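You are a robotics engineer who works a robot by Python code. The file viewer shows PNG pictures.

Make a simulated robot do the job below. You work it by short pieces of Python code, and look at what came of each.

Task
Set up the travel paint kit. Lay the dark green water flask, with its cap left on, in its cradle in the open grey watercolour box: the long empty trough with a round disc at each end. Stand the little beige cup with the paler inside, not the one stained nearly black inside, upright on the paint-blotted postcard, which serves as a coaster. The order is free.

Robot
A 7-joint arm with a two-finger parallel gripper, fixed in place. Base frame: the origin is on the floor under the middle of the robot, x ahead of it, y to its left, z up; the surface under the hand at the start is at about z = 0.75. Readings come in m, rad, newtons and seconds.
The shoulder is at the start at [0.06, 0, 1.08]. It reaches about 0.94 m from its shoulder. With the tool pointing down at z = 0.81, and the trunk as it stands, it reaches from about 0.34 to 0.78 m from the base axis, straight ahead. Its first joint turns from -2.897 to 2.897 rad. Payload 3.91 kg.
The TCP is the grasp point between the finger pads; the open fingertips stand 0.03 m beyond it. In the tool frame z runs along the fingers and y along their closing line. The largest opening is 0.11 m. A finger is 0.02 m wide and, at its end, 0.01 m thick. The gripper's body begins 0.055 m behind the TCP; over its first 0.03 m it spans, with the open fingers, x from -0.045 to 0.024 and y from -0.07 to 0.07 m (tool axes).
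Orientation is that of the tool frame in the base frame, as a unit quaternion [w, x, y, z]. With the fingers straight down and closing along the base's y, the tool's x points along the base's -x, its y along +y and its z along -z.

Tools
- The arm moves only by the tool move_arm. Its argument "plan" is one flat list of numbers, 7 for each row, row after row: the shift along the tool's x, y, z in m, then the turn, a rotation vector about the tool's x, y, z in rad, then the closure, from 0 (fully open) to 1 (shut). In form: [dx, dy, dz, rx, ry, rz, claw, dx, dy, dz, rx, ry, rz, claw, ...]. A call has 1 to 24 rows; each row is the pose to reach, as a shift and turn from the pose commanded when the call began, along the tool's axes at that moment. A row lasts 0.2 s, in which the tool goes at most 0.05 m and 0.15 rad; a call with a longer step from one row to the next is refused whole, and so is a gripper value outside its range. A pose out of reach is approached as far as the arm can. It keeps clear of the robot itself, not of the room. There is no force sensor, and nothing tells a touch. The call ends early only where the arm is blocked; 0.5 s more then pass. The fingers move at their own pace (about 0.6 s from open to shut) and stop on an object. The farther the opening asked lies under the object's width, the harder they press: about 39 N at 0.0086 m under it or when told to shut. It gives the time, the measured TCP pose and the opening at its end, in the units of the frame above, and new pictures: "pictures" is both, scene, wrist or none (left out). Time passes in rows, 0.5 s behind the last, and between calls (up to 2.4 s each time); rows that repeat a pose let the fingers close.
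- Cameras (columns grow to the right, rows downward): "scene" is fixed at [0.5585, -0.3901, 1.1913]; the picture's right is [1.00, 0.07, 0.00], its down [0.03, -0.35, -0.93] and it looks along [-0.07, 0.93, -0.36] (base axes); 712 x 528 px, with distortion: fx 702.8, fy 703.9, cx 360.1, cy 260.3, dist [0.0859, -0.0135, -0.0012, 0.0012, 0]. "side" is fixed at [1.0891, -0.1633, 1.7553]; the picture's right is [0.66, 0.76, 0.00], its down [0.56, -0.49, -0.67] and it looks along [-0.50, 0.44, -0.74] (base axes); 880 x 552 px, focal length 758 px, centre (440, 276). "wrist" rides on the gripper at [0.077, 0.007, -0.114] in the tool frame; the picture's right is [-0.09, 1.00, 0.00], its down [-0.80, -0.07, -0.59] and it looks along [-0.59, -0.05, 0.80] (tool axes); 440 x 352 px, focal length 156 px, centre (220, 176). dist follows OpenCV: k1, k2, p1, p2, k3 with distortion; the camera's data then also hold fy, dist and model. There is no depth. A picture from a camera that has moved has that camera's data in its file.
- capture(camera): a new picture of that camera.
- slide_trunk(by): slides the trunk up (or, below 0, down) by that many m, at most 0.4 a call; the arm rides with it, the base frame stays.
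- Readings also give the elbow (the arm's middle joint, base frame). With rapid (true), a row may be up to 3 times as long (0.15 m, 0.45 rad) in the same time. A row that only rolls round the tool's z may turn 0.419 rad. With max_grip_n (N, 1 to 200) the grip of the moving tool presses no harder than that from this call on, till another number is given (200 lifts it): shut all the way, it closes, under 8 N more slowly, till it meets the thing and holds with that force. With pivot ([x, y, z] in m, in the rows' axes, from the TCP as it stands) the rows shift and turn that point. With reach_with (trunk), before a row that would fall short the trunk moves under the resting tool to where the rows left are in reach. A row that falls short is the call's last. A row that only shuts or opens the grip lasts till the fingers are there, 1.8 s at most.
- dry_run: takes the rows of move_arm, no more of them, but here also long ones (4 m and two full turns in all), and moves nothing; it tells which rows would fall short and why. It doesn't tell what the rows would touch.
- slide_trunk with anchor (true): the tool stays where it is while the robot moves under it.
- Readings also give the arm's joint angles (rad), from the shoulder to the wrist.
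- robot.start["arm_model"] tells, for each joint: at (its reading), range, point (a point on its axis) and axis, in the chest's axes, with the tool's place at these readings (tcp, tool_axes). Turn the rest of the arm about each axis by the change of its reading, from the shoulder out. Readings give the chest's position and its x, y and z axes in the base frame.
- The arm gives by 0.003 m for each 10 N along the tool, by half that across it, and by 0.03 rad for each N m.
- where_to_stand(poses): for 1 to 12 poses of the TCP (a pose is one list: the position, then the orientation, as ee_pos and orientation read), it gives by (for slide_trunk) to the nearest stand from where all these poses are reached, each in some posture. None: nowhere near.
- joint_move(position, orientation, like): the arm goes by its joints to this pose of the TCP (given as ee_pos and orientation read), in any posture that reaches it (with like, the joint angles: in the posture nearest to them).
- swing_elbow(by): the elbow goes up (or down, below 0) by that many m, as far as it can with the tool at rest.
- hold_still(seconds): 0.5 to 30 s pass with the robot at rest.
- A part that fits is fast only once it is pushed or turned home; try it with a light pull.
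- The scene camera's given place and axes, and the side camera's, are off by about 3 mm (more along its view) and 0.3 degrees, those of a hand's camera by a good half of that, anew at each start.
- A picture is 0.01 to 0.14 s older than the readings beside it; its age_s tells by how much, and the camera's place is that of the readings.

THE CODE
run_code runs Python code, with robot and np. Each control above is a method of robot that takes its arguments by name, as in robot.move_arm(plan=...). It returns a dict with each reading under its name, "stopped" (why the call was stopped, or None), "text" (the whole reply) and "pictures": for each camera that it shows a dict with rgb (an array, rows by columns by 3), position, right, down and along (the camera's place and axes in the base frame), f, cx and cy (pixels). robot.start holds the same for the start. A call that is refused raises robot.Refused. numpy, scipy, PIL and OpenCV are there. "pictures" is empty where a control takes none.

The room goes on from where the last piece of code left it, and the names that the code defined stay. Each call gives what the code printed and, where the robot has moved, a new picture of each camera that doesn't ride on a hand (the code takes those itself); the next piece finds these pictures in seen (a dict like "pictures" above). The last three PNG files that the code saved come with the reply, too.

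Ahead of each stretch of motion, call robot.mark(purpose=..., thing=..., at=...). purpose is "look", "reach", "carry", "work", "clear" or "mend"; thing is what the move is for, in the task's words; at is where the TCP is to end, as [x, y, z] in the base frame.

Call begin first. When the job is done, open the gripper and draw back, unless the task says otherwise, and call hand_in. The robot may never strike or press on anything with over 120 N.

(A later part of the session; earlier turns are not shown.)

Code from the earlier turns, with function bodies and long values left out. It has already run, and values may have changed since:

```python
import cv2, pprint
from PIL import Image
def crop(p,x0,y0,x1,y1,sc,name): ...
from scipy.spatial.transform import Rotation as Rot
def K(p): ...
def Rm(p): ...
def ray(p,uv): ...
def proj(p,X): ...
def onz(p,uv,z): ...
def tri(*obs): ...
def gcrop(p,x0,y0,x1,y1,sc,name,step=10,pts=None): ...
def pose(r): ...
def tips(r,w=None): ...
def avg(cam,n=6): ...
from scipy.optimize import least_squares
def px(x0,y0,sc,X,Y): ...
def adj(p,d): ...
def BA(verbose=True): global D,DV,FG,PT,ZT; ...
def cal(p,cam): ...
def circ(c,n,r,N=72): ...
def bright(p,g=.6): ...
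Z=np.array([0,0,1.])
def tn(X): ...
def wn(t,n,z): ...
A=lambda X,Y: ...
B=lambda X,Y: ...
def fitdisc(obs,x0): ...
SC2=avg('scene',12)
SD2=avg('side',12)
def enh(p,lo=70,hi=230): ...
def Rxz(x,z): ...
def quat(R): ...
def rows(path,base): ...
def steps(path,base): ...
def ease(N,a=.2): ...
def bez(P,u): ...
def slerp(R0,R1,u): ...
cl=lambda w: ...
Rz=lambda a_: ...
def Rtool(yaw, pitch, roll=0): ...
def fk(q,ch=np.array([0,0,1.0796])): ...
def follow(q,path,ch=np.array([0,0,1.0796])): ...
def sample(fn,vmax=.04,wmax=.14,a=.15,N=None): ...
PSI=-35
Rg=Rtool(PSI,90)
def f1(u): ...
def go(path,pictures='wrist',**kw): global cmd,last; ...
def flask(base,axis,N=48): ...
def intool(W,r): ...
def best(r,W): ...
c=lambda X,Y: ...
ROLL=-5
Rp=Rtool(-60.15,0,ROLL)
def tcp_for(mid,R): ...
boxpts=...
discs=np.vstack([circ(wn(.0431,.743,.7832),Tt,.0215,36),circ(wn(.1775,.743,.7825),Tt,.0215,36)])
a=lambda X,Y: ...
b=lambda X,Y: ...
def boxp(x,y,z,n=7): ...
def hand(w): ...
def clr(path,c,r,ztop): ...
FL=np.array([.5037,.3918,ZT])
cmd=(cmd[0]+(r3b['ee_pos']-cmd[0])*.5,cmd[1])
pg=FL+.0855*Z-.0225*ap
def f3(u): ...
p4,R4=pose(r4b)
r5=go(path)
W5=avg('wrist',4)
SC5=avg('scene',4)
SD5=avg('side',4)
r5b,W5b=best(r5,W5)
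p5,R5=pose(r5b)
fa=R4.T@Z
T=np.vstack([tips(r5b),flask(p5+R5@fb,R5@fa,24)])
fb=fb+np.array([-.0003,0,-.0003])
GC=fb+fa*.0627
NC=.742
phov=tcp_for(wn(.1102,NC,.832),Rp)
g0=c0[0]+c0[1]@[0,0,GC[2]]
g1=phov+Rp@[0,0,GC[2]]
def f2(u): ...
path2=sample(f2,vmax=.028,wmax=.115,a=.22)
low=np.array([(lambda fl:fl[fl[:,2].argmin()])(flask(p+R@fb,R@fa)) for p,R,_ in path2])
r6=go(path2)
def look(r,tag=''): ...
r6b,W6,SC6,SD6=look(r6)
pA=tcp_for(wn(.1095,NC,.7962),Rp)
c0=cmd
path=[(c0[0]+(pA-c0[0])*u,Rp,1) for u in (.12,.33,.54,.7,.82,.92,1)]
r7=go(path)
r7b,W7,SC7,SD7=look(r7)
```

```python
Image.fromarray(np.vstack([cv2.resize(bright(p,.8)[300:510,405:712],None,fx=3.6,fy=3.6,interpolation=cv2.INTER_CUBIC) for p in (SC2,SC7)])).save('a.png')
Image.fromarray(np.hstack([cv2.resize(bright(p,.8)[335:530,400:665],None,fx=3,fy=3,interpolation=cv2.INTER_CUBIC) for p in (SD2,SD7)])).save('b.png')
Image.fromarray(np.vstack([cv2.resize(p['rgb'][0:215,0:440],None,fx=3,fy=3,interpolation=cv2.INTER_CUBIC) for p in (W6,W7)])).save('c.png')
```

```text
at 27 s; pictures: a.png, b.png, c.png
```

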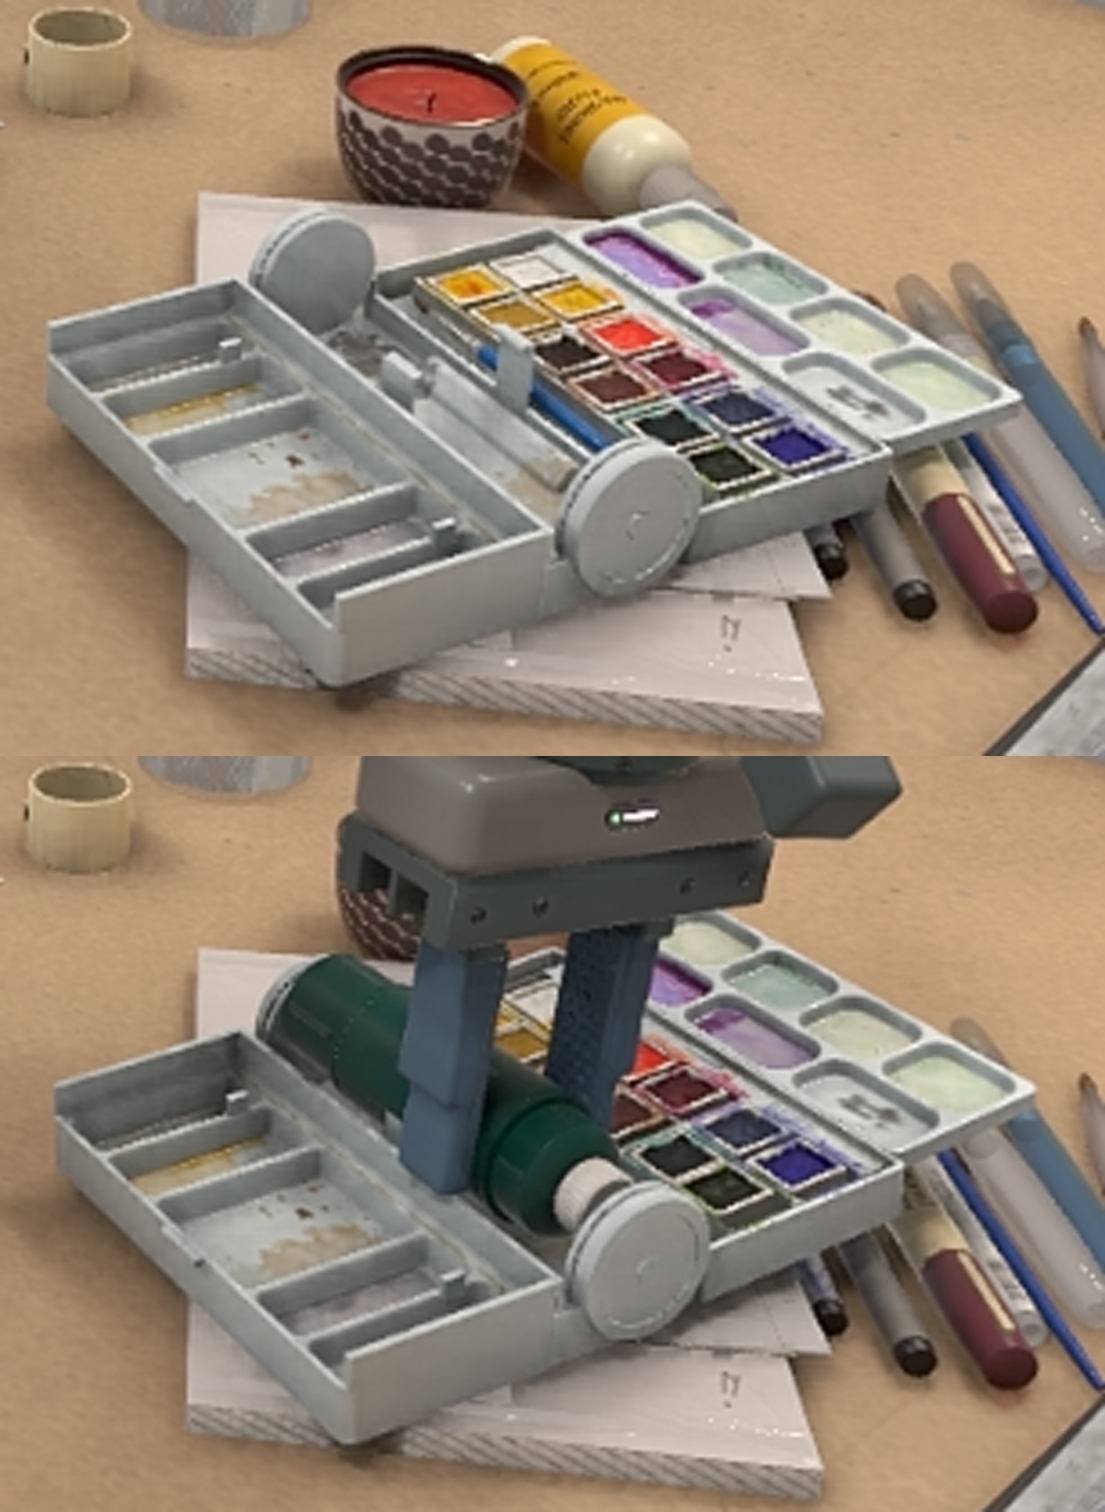

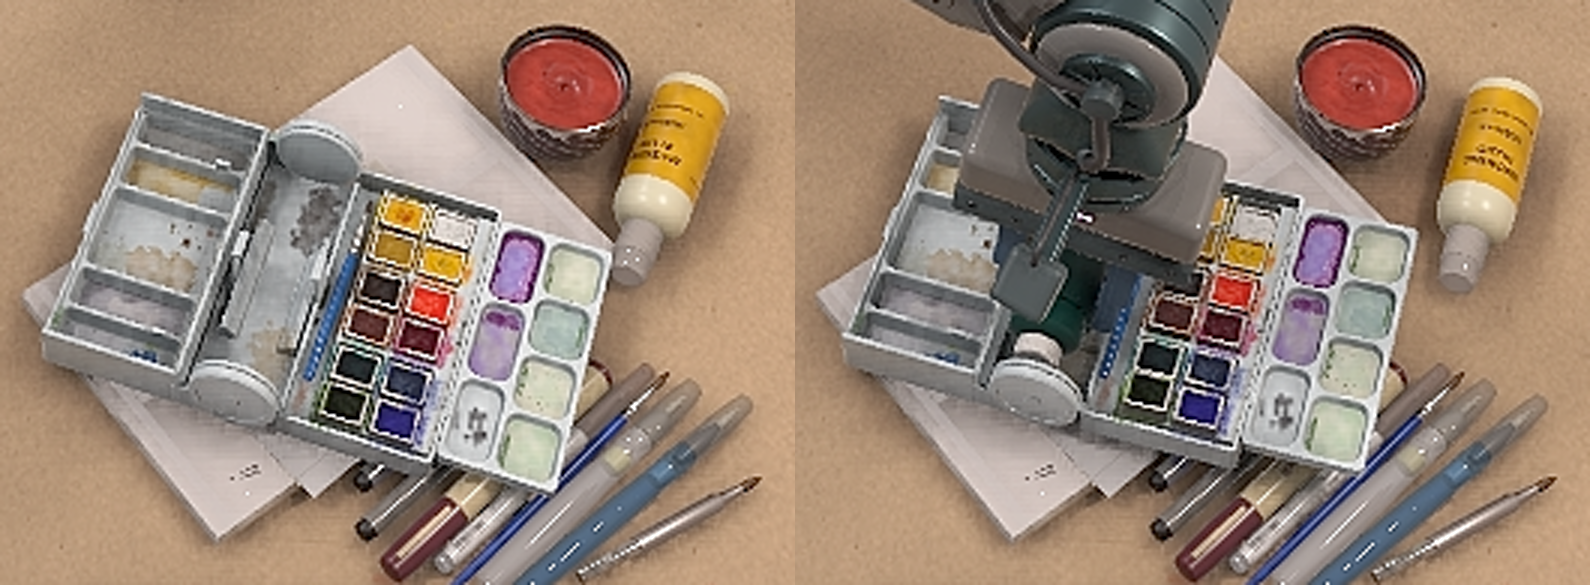

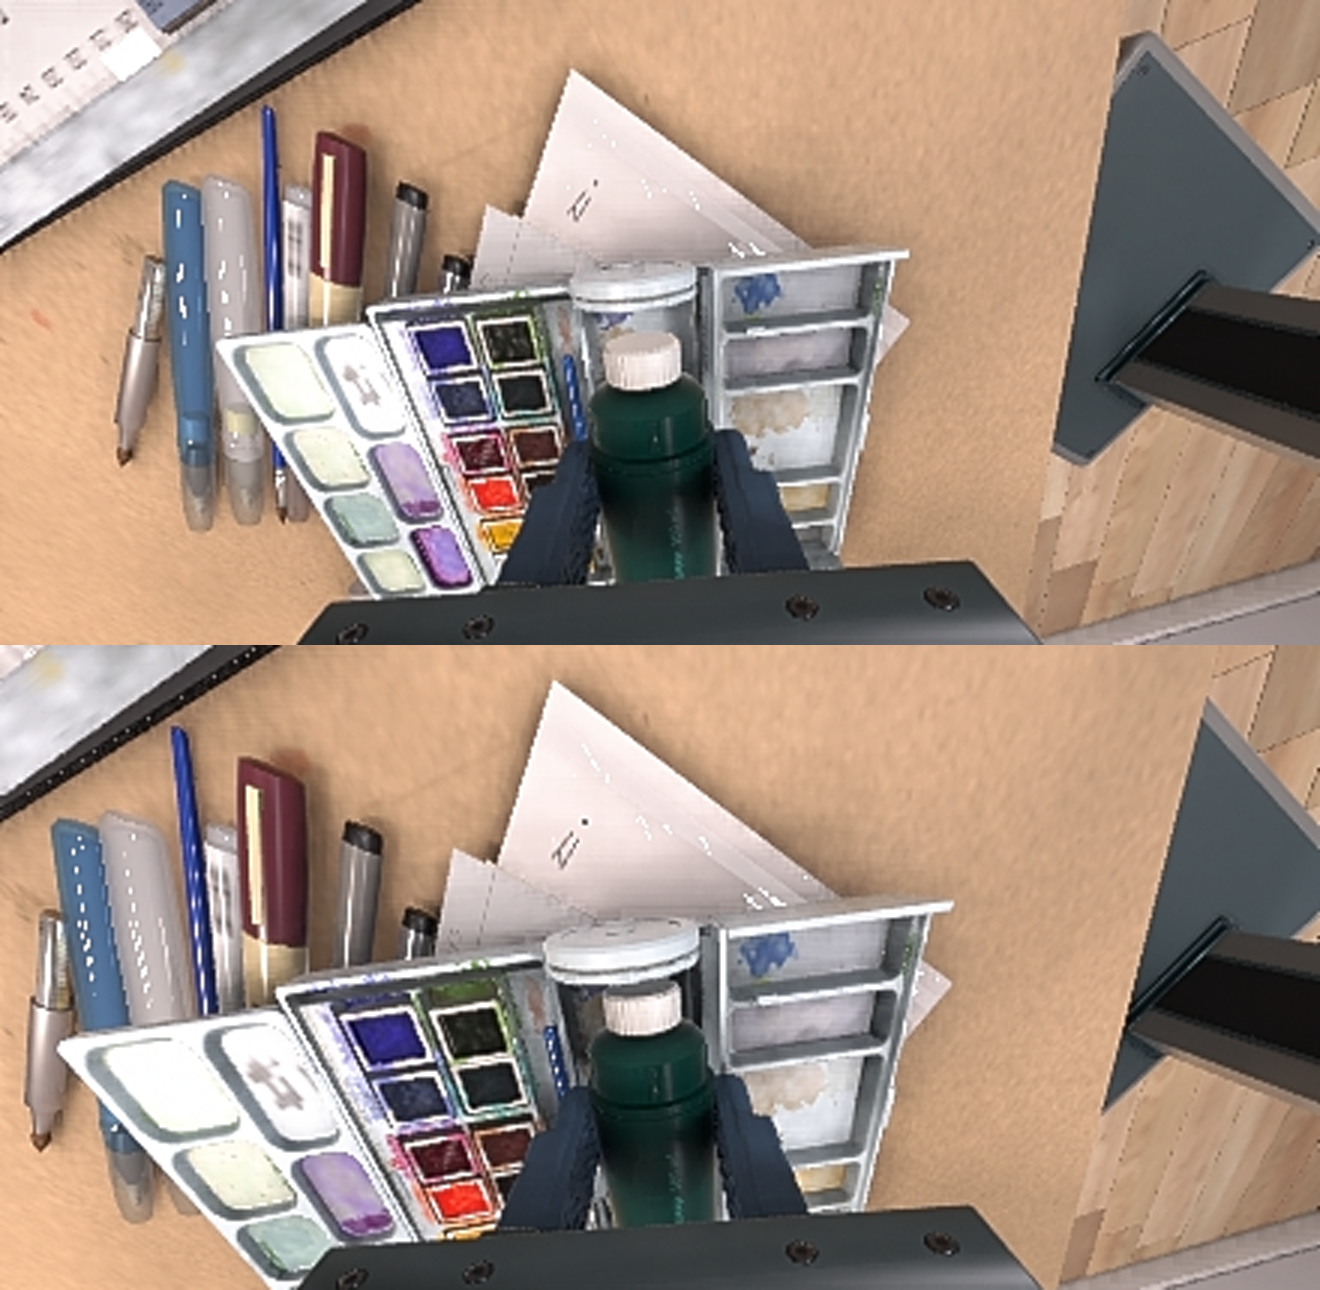

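```python
def track(im0,im1,uv,h=6,sr=16,guess=(0,0)):
    g0=cv2.resize(im0,None,fx=4,fy=4,interpolation=cv2.INTER_CUBIC);g1=cv2.resize(im1,None,fx=4,fy=4,interpolation=cv2.INTER_CUBIC)
    x,y=int(round(uv[0]*4+1.5)),int(round(uv[1]*4+1.5));H=4*h;S=4*sr;gx,gy=int(guess[0]*4),int(guess[1]*4)
    t=g0[y-H:y+H+1,x-H:x+H+1]; w=g1[y+gy-H-S:y+gy+H+S+1,x+gx-H-S:x+gx+H+S+1]
    m=cv2.matchTemplate(w,t,cv2.TM_CCOEFF_NORMED); _,sc_,_,l=cv2.minMaxLoc(m)
    return np.array(uv)+(np.array(l)-S+[gx,gy])/4,sc_
SCc=cal(SC2,'scene');SDc=cal(SD2,'side')
BP=[wn(*v) for v in [(.1013,.6924,.7655),(.1606,.6977,.7804),(.166,.817,.774),(.1825,.7138,.7874),(.1822,.8372,.7767),(.1838,.7435,.781),(.182,.647,.787),(.038,.647,.788),(.166,.795,.774),(.1446,.817,.774),(.0595,.6979,.7806)]]
BP+=[onz(SCc,uv,.776) for uv in [(583,370),(620,391),(661,405),(643,411),(600,364)]]
def boxpose(S1,S2,show=True,guess=(0,0)):
    obs=[]
    for P,im0,im1 in((SCc,SC2,S1),(SDc,SD2,S2)):
        for X in BP:
            uv=proj(P,X)[0]; u1,sc_=track(im0['rgb'],im1['rgb'],uv)
            if sc_>.8: obs.append((P,X,u1))
    c=wn(.11,.742,.7825)
    def tf(x,X): return Rot.from_rotvec(wn(*x[3:])).apply(X-c)+c+wn(*x[:3])
    so=least_squares(lambda x:np.concatenate([proj(P,tf(x,X))[0]-u for P,X,u in obs]),np.zeros(6),x_scale=.001,loss='cauchy',f_scale=.5)
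    print(len(obs),'shift t,n,z',so.x[:3],'turn deg',np.degrees(so.x[3:]),'median res',np.median(np.abs(so.fun)))
    return lambda X:tf(so.x,X)
tf7=boxpose(SC7,SD7)
p7,R7=pose(r7b)
for nm,X in [('lid wall top at finger',wn(.131,.714,.787)),('tabL hook',wn(.11,.7243,.794)),('tabR hook',wn(.11,.7597,.794)),('seat',wn(.11,.742,.7825)),('lid outer bottom',wn(.11,.647,.763))]: print(nm,tn(tf7(X)))
print('tips',np.array([tn(x) for x in tips(r7b)]))
print('bottle',[tn(onz(SDc,px(400,335,3,*q),.77)) for q in [(690,80),(628,270),(1512-795,85),(1460-795,278)]])
```

```text
26 shift t,n,z [-0.0003  0.0024  0.0055] turn deg [5.1392 0.9707 0.3407] median res 0.3412518626920189
lid wall top at finger [0.1309 0.7163 0.7896]
tabL hook [0.11   0.7258 0.7978]
tabR hook [0.1098 0.761  0.801 ]
seat [0.1097 0.7444 0.788 ]
lid outer bottom [0.1099 0.6516 0.76  ]
tips [[0.1211 0.759  0.7863]
 [0.1211 0.769  0.7854]
 [0.1411 0.759  0.7862]
 [0.1411 0.7689 0.7853]
 [0.121  0.7211 0.7897]
 [0.121  0.7112 0.7906]
 [0.141  0.7211 0.7897]
 [0.141  0.7112 0.7906]]
bottle [array([-0.0779,  0.9133,  0.77  ]), array([0.0469, 0.9041, 0.77  ]), array([-0.0793,  0.9273,  0.77  ]), array([0.0454, 0.9222, 0.77  ])]
at 27 s; pictures: none, as the robot has not moved
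```

```python
pB=pA+wn(0,.0005,-.0026)
robot.mark(purpose='carry',thing='dark green water flask',at=[float(v) for v in pB])
r8=go([(pA+(pB-pA)*u,Rp,1) for u in (.35,.7,1)])
r8b,W8,SC8,SD8=look(r8)
tf8=boxpose(SC8,SD8)
for nm,X in [('lid wall top at finger',wn(.131,.714,.787)),('seat',wn(.11,.742,.7825))]: print(nm,tn(tf8(X)))
print(tn(tips(r8b)[4]))
```

```text
clock: 27.6
ee_pos: [0.7094, 0.2562, 0.8177]
orientation: [0.04, 0.864, -0.501, -0.025]
width: 0.0381
joint angles: [-0.267, 1.393, 0.412, 0.586, -0.431, 1.306, -1.587]
elbow: [0.4208, 0.114, 1.1136]
joints allow a turn about the tool's z of: [4.887, -1.396]
trunk travel left (down, up): [-0.525, 0.085]
chest position: [-0.0008, -0.0002, 1.0798]
chest axes: [[1.0, 0.0, 0.0004], [0.0, 1.0, 0.0002], [-0.0004, -0.0002, 1.0]]
stopped None err [-0.0015 -0.0005  0.0031] [-0.0008  0.0077 -0.0013]
sources [-0.0002  0.0002 -0.0001] [-0.0002  0.0004  0.0002] [ 0.0004 -0.0005 -0.0001]
mid [0.1094 0.7409 0.7969] axis [ 1.      0.0002 -0.0023] err [ 0.     -0.0014  0.0032]
26 shift t,n,z [-0.0005  0.0028  0.0045] turn deg [4.5201 0.6941 0.2543] median res 0.3430441904571353
lid wall top at finger [0.1307 0.7166 0.789 ]
seat [0.1095 0.7448 0.787 ]
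[0.1211 0.7211 0.7898]
at 28 s; pictures: scene, side, a.png, b.png, c.png
```

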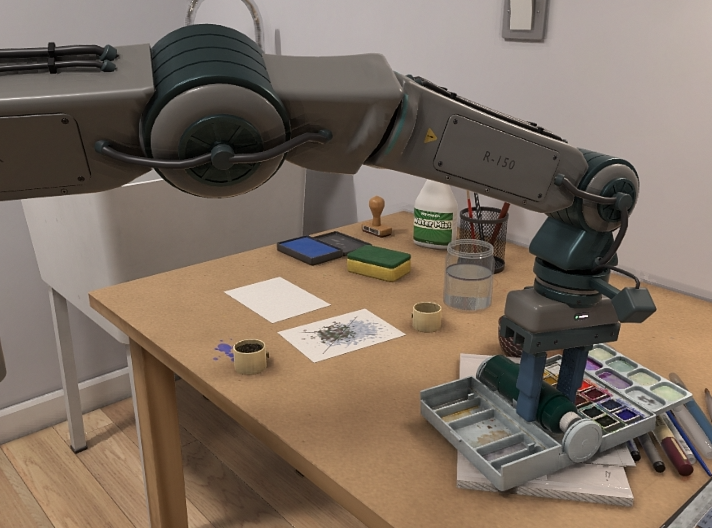

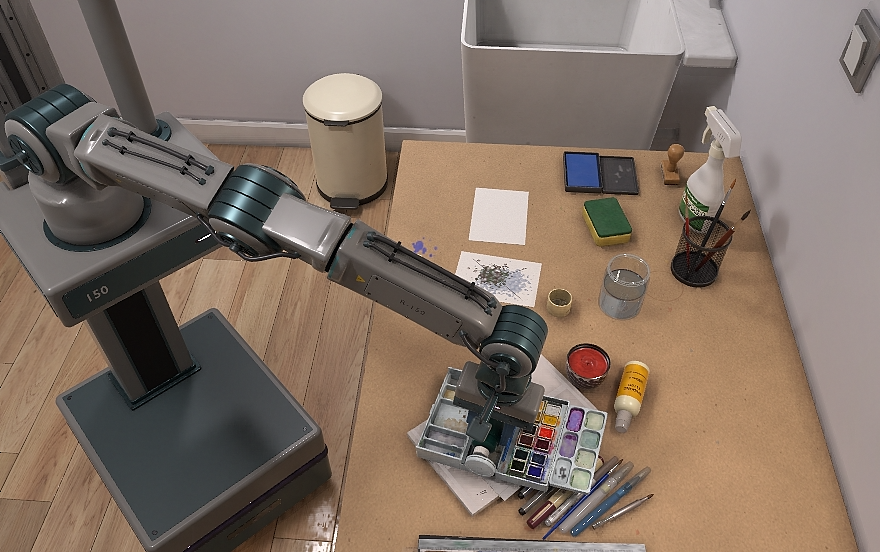

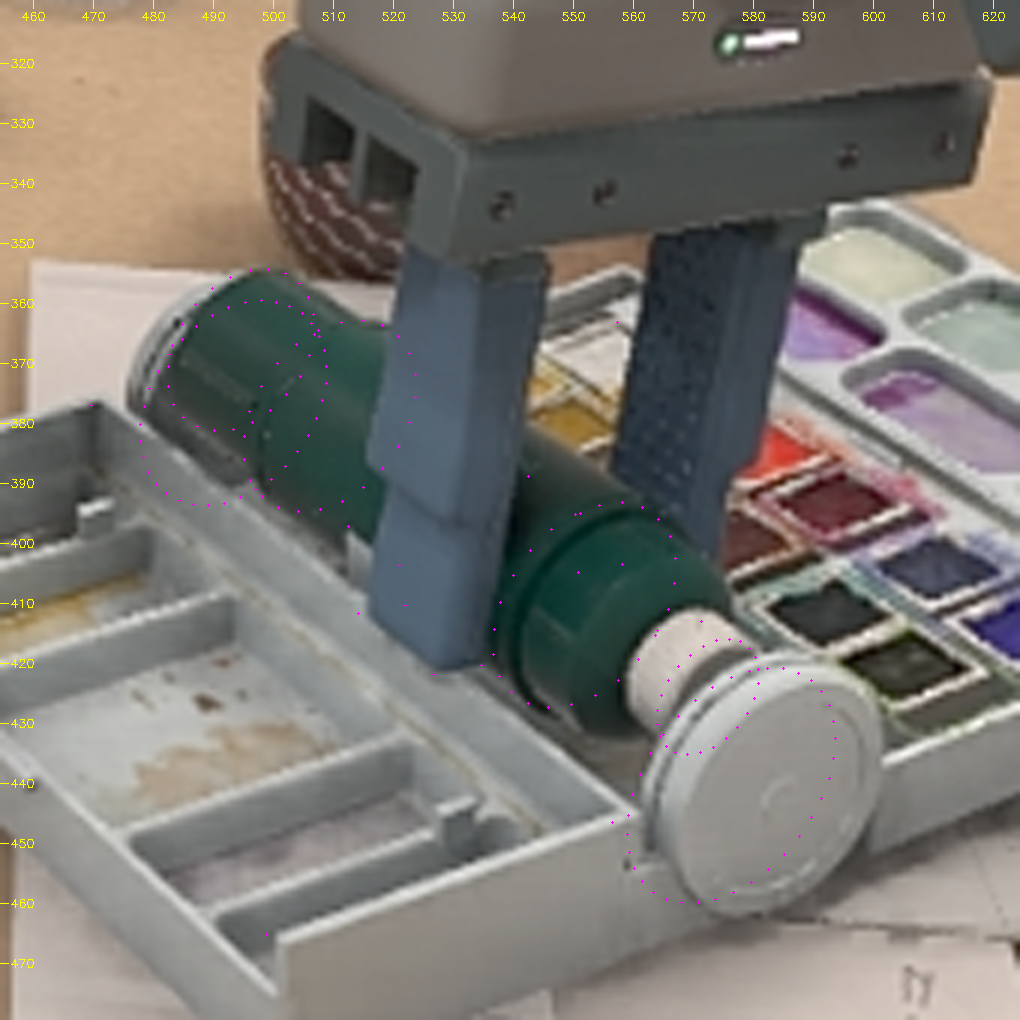

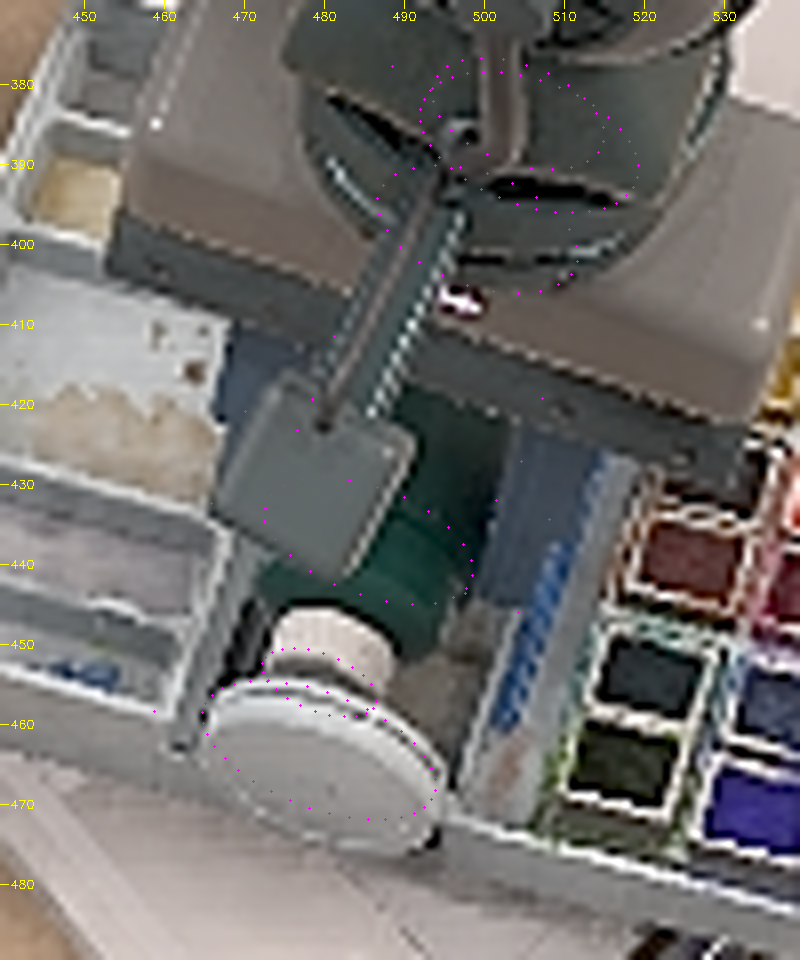

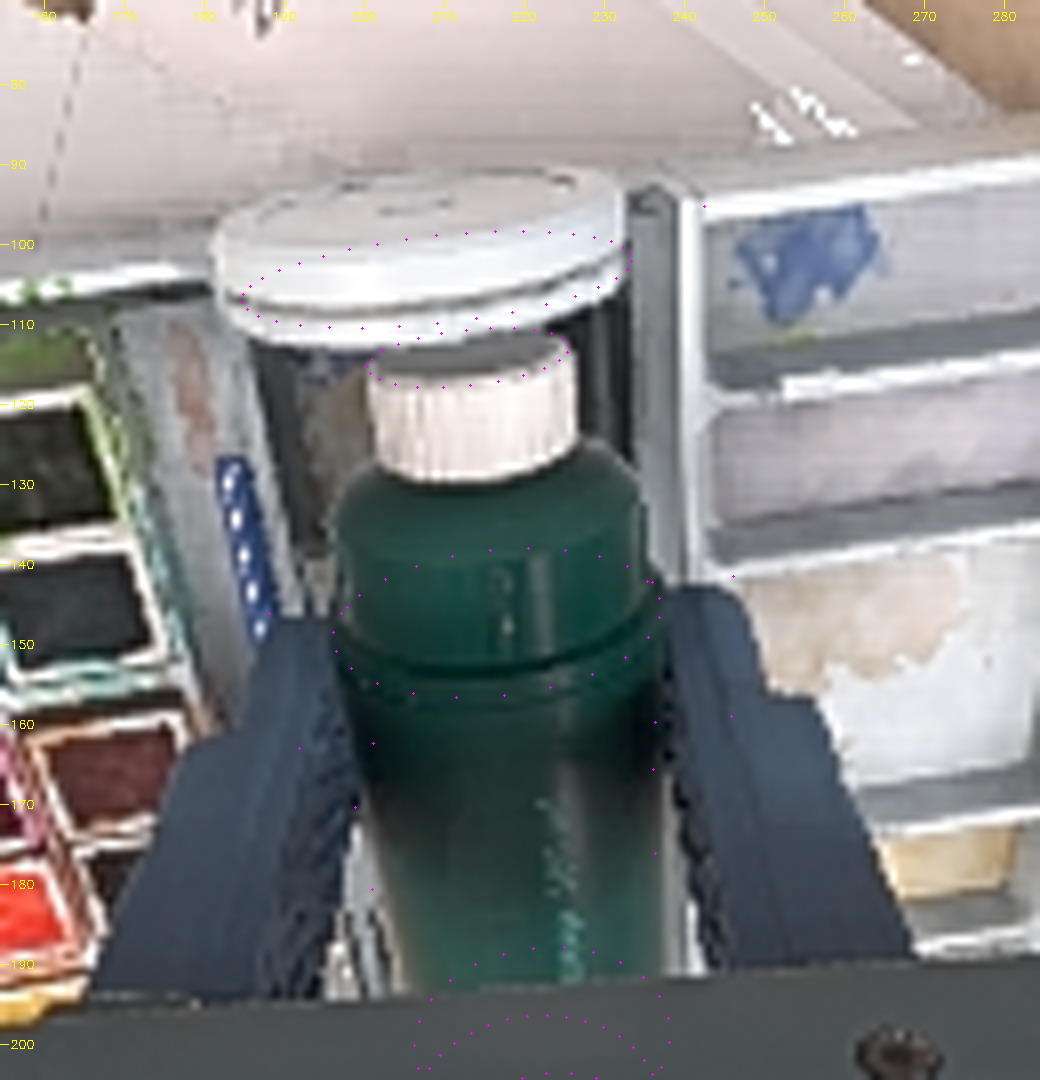

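```python
S8=avg('scene',16)
tab=[wn(t,n,z) for t in(.1032,.1172) for n,z in[(.7197,.795),(.7243,.795),(.7197,.790),(.7197,.785)]]
wall=[wn(t,n,.787) for t in np.arange(.04,.185,.005) for n in (.7125,.715)]
p8,R8=pose(r8b)
gcrop(bright(S8,.7),490,375,560,440,16,'a.png',step=5,pts=proj(SCc,np.vstack([[tf8(x) for x in tab+wall],tips(r8b)])))
gcrop(bright(SC2,.7),490,375,560,440,16,'b.png',step=5,pts=proj(SCc,np.array(tab+wall)))
gcrop(bright(S8,.7),440,420,660,510,6,'c.png')
```

```text
at 28 s; pictures: a.png, b.png, c.png
```

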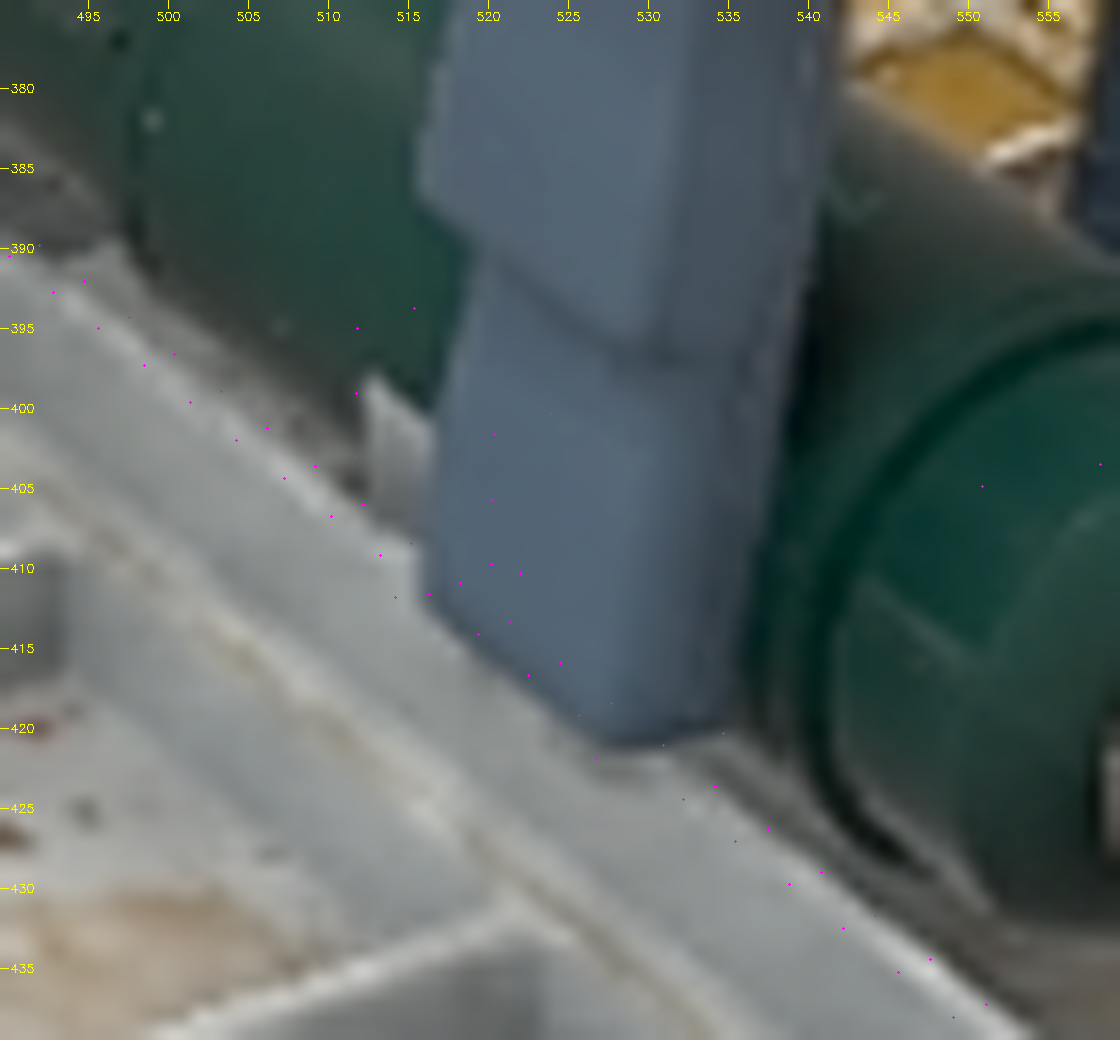

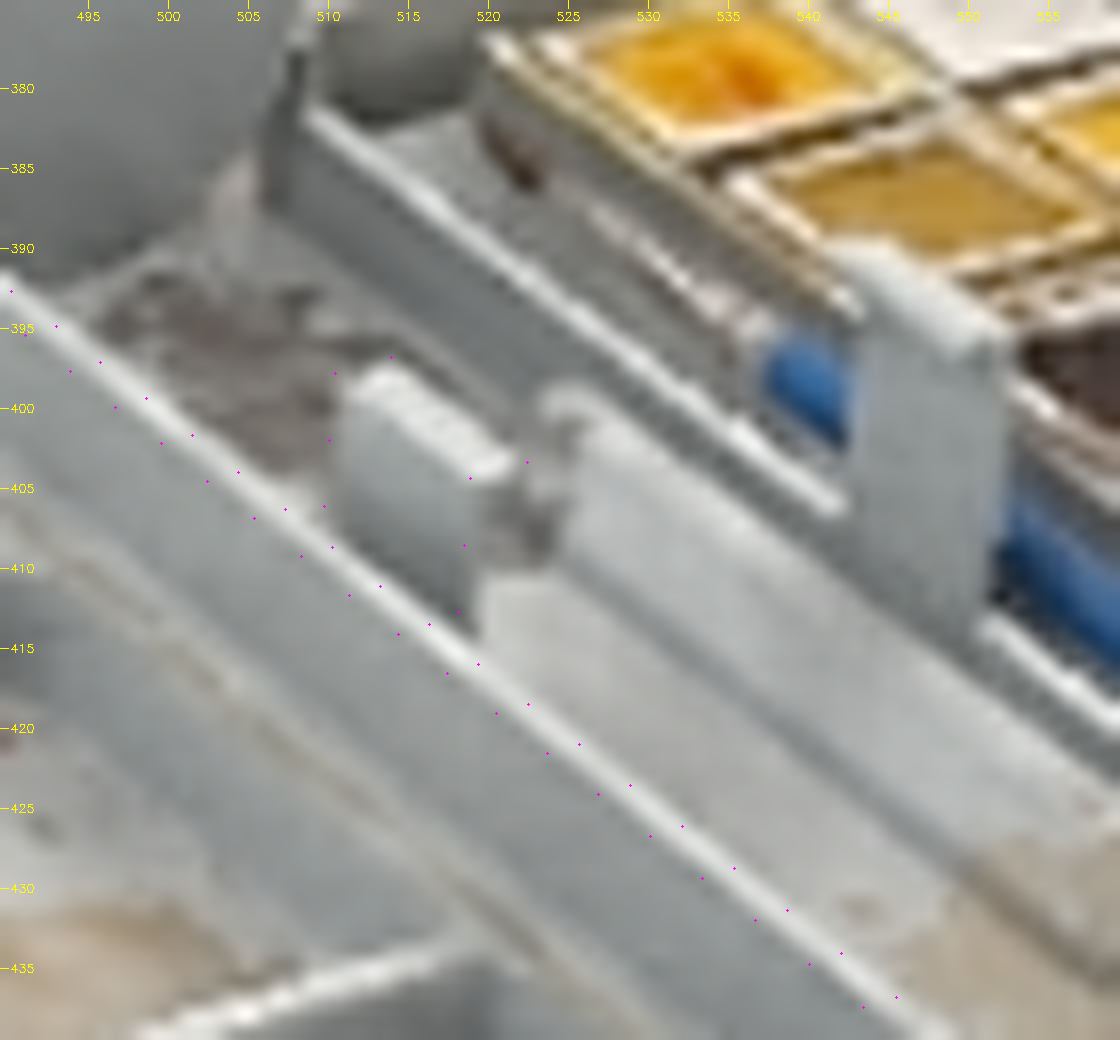

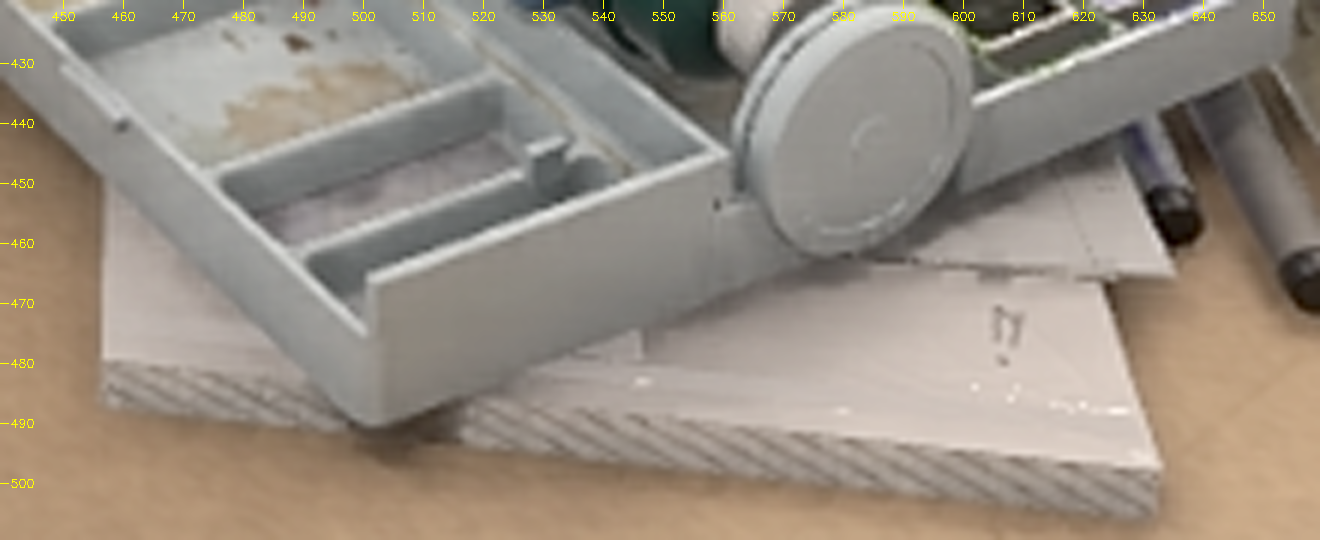

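```python
robot.mark(purpose='clear',thing='dark green water flask',at=[float(v) for v in pA])
r9=go([(pA,Rp,1),(pA,Rp,cl(.046))])
r9b,W9,SC9,SD9=look(r9)
tf9=boxpose(SC9,SD9)
```

```text
clock: 28.5
ee_pos: [0.7116, 0.2566, 0.8174]
orientation: [0.038, 0.865, -0.5, -0.023]
width: 0.0461
joint angles: [-0.265, 1.388, 0.41, 0.6, -0.433, 1.292, -1.583]
elbow: [0.4211, 0.1142, 1.114]
joints allow a turn about the tool's z of: [4.887, -1.396]
trunk travel left (down, up): [-0.525, 0.085]
chest position: [-0.0003, 0.0001, 1.0797]
chest axes: [[1.0, 0.0001, -0.0001], [-0.0001, 1.0, -0.0002], [0.0001, 0.0002, 1.0]]
stopped None err [0.0011 0.0001 0.0002] [0.0008 0.0023 0.0015]
sources [0.0008 0.0004 0.0008] [-0.0006  0.0001  0.0003] [ 0.0001 -0.0003 -0.0007]
mid [0.1099 0.7422 0.7956] axis [1.     0.0014 0.0003] err [ 0.0004  0.0002 -0.0006]
26 shift t,n,z [-0.0004  0.005   0.    ] turn deg [ 0.0636 -0.0681  0.4287] median res 0.1466120860532385
at 29 s; pictures: scene, side, a.png, b.png, c.png
```

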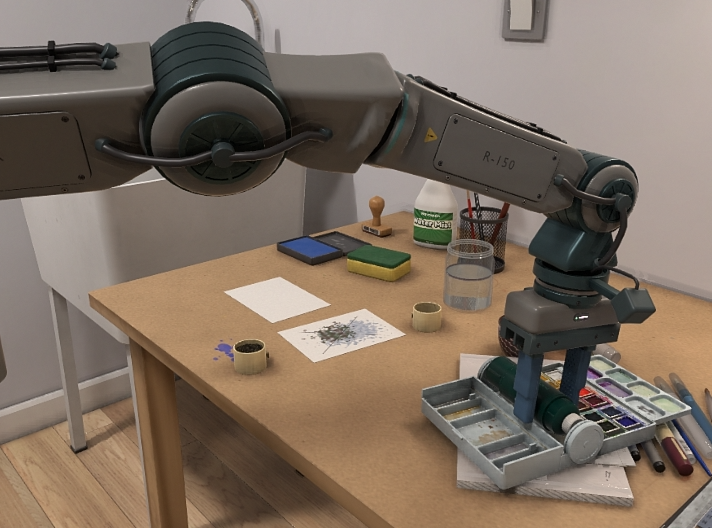

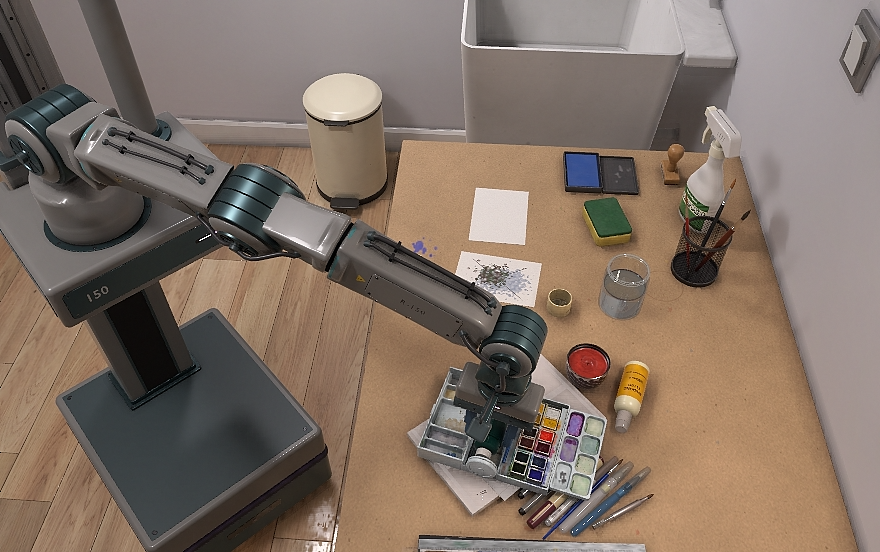

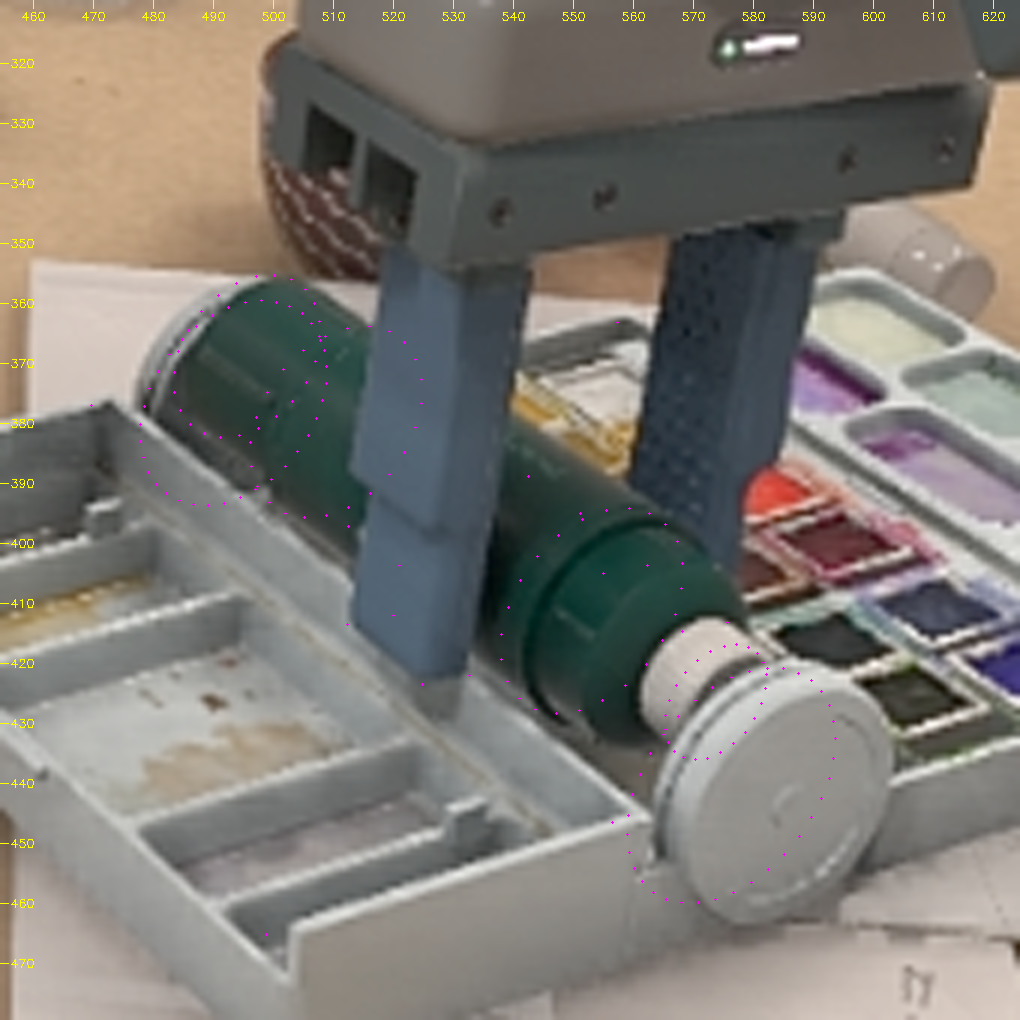

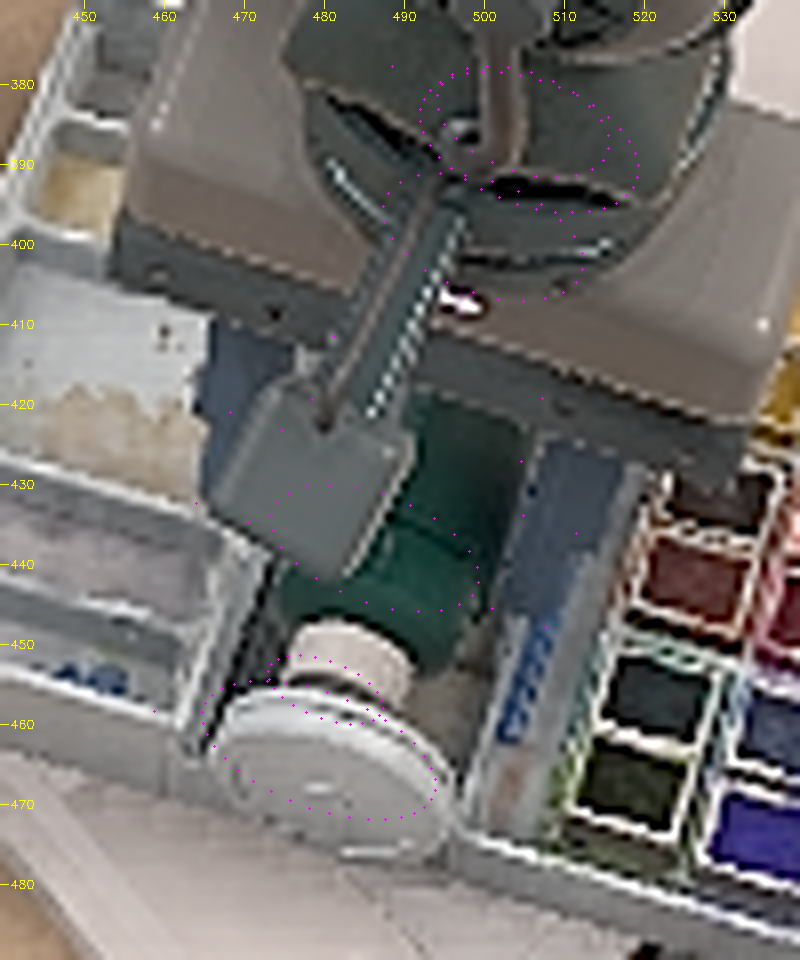

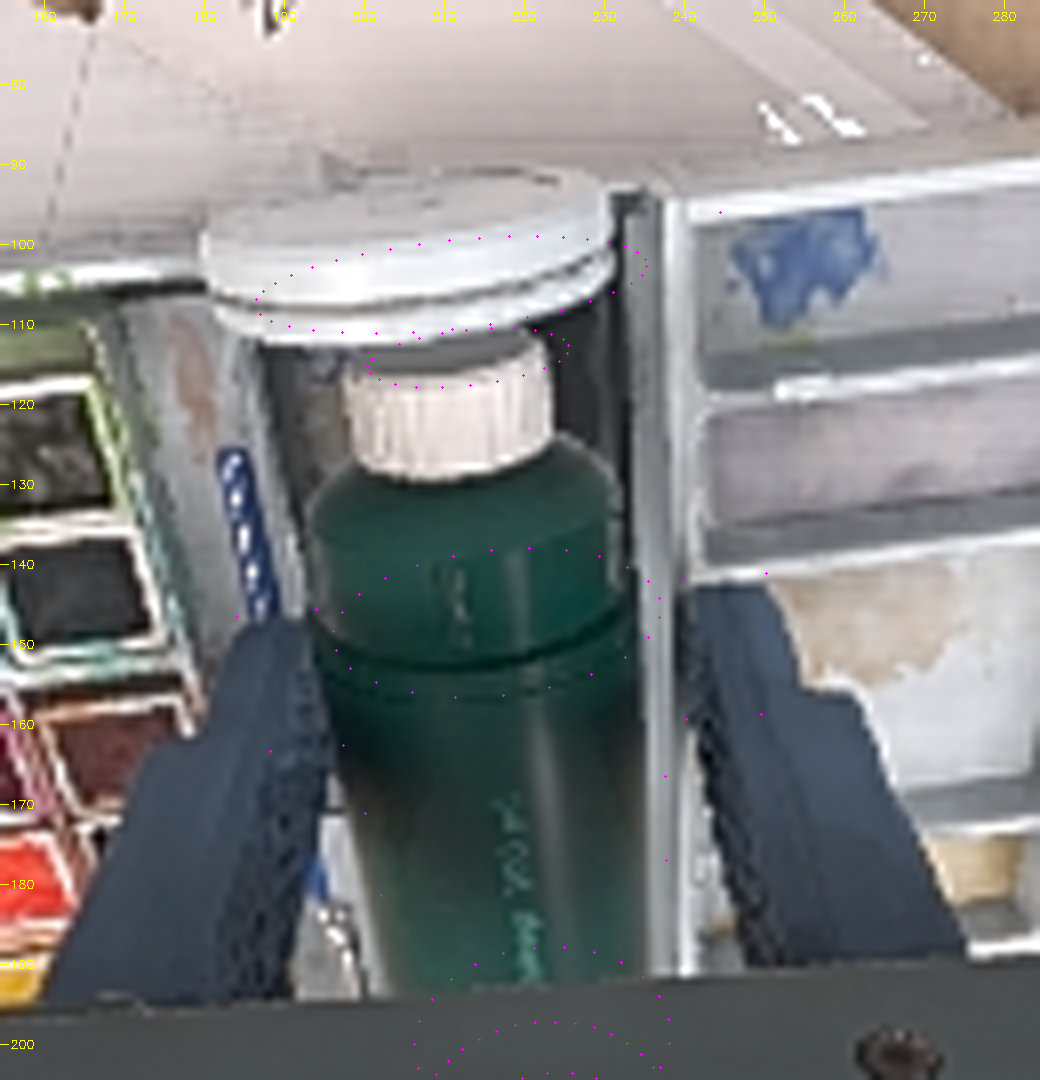

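```python
W9r=avg('wrist',12); _,W9=best(r9,W9r); S9=avg('scene',12); D9=avg('side',12)
gcrop(bright(W9,.7),180,135,255,200,15,'a.png',step=5)
gcrop(bright(S9,.6),470,345,600,445,9,'b.png',step=5)
gcrop(bright(D9,.6),455,400,525,470,14,'c.png',step=5)
```

```text
sources [0.0008 0.0004 0.0008] [-0.0006  0.0001  0.0003] [ 0.0001 -0.0003 -0.0007]
at 29 s; pictures: a.png, b.png, c.png
```

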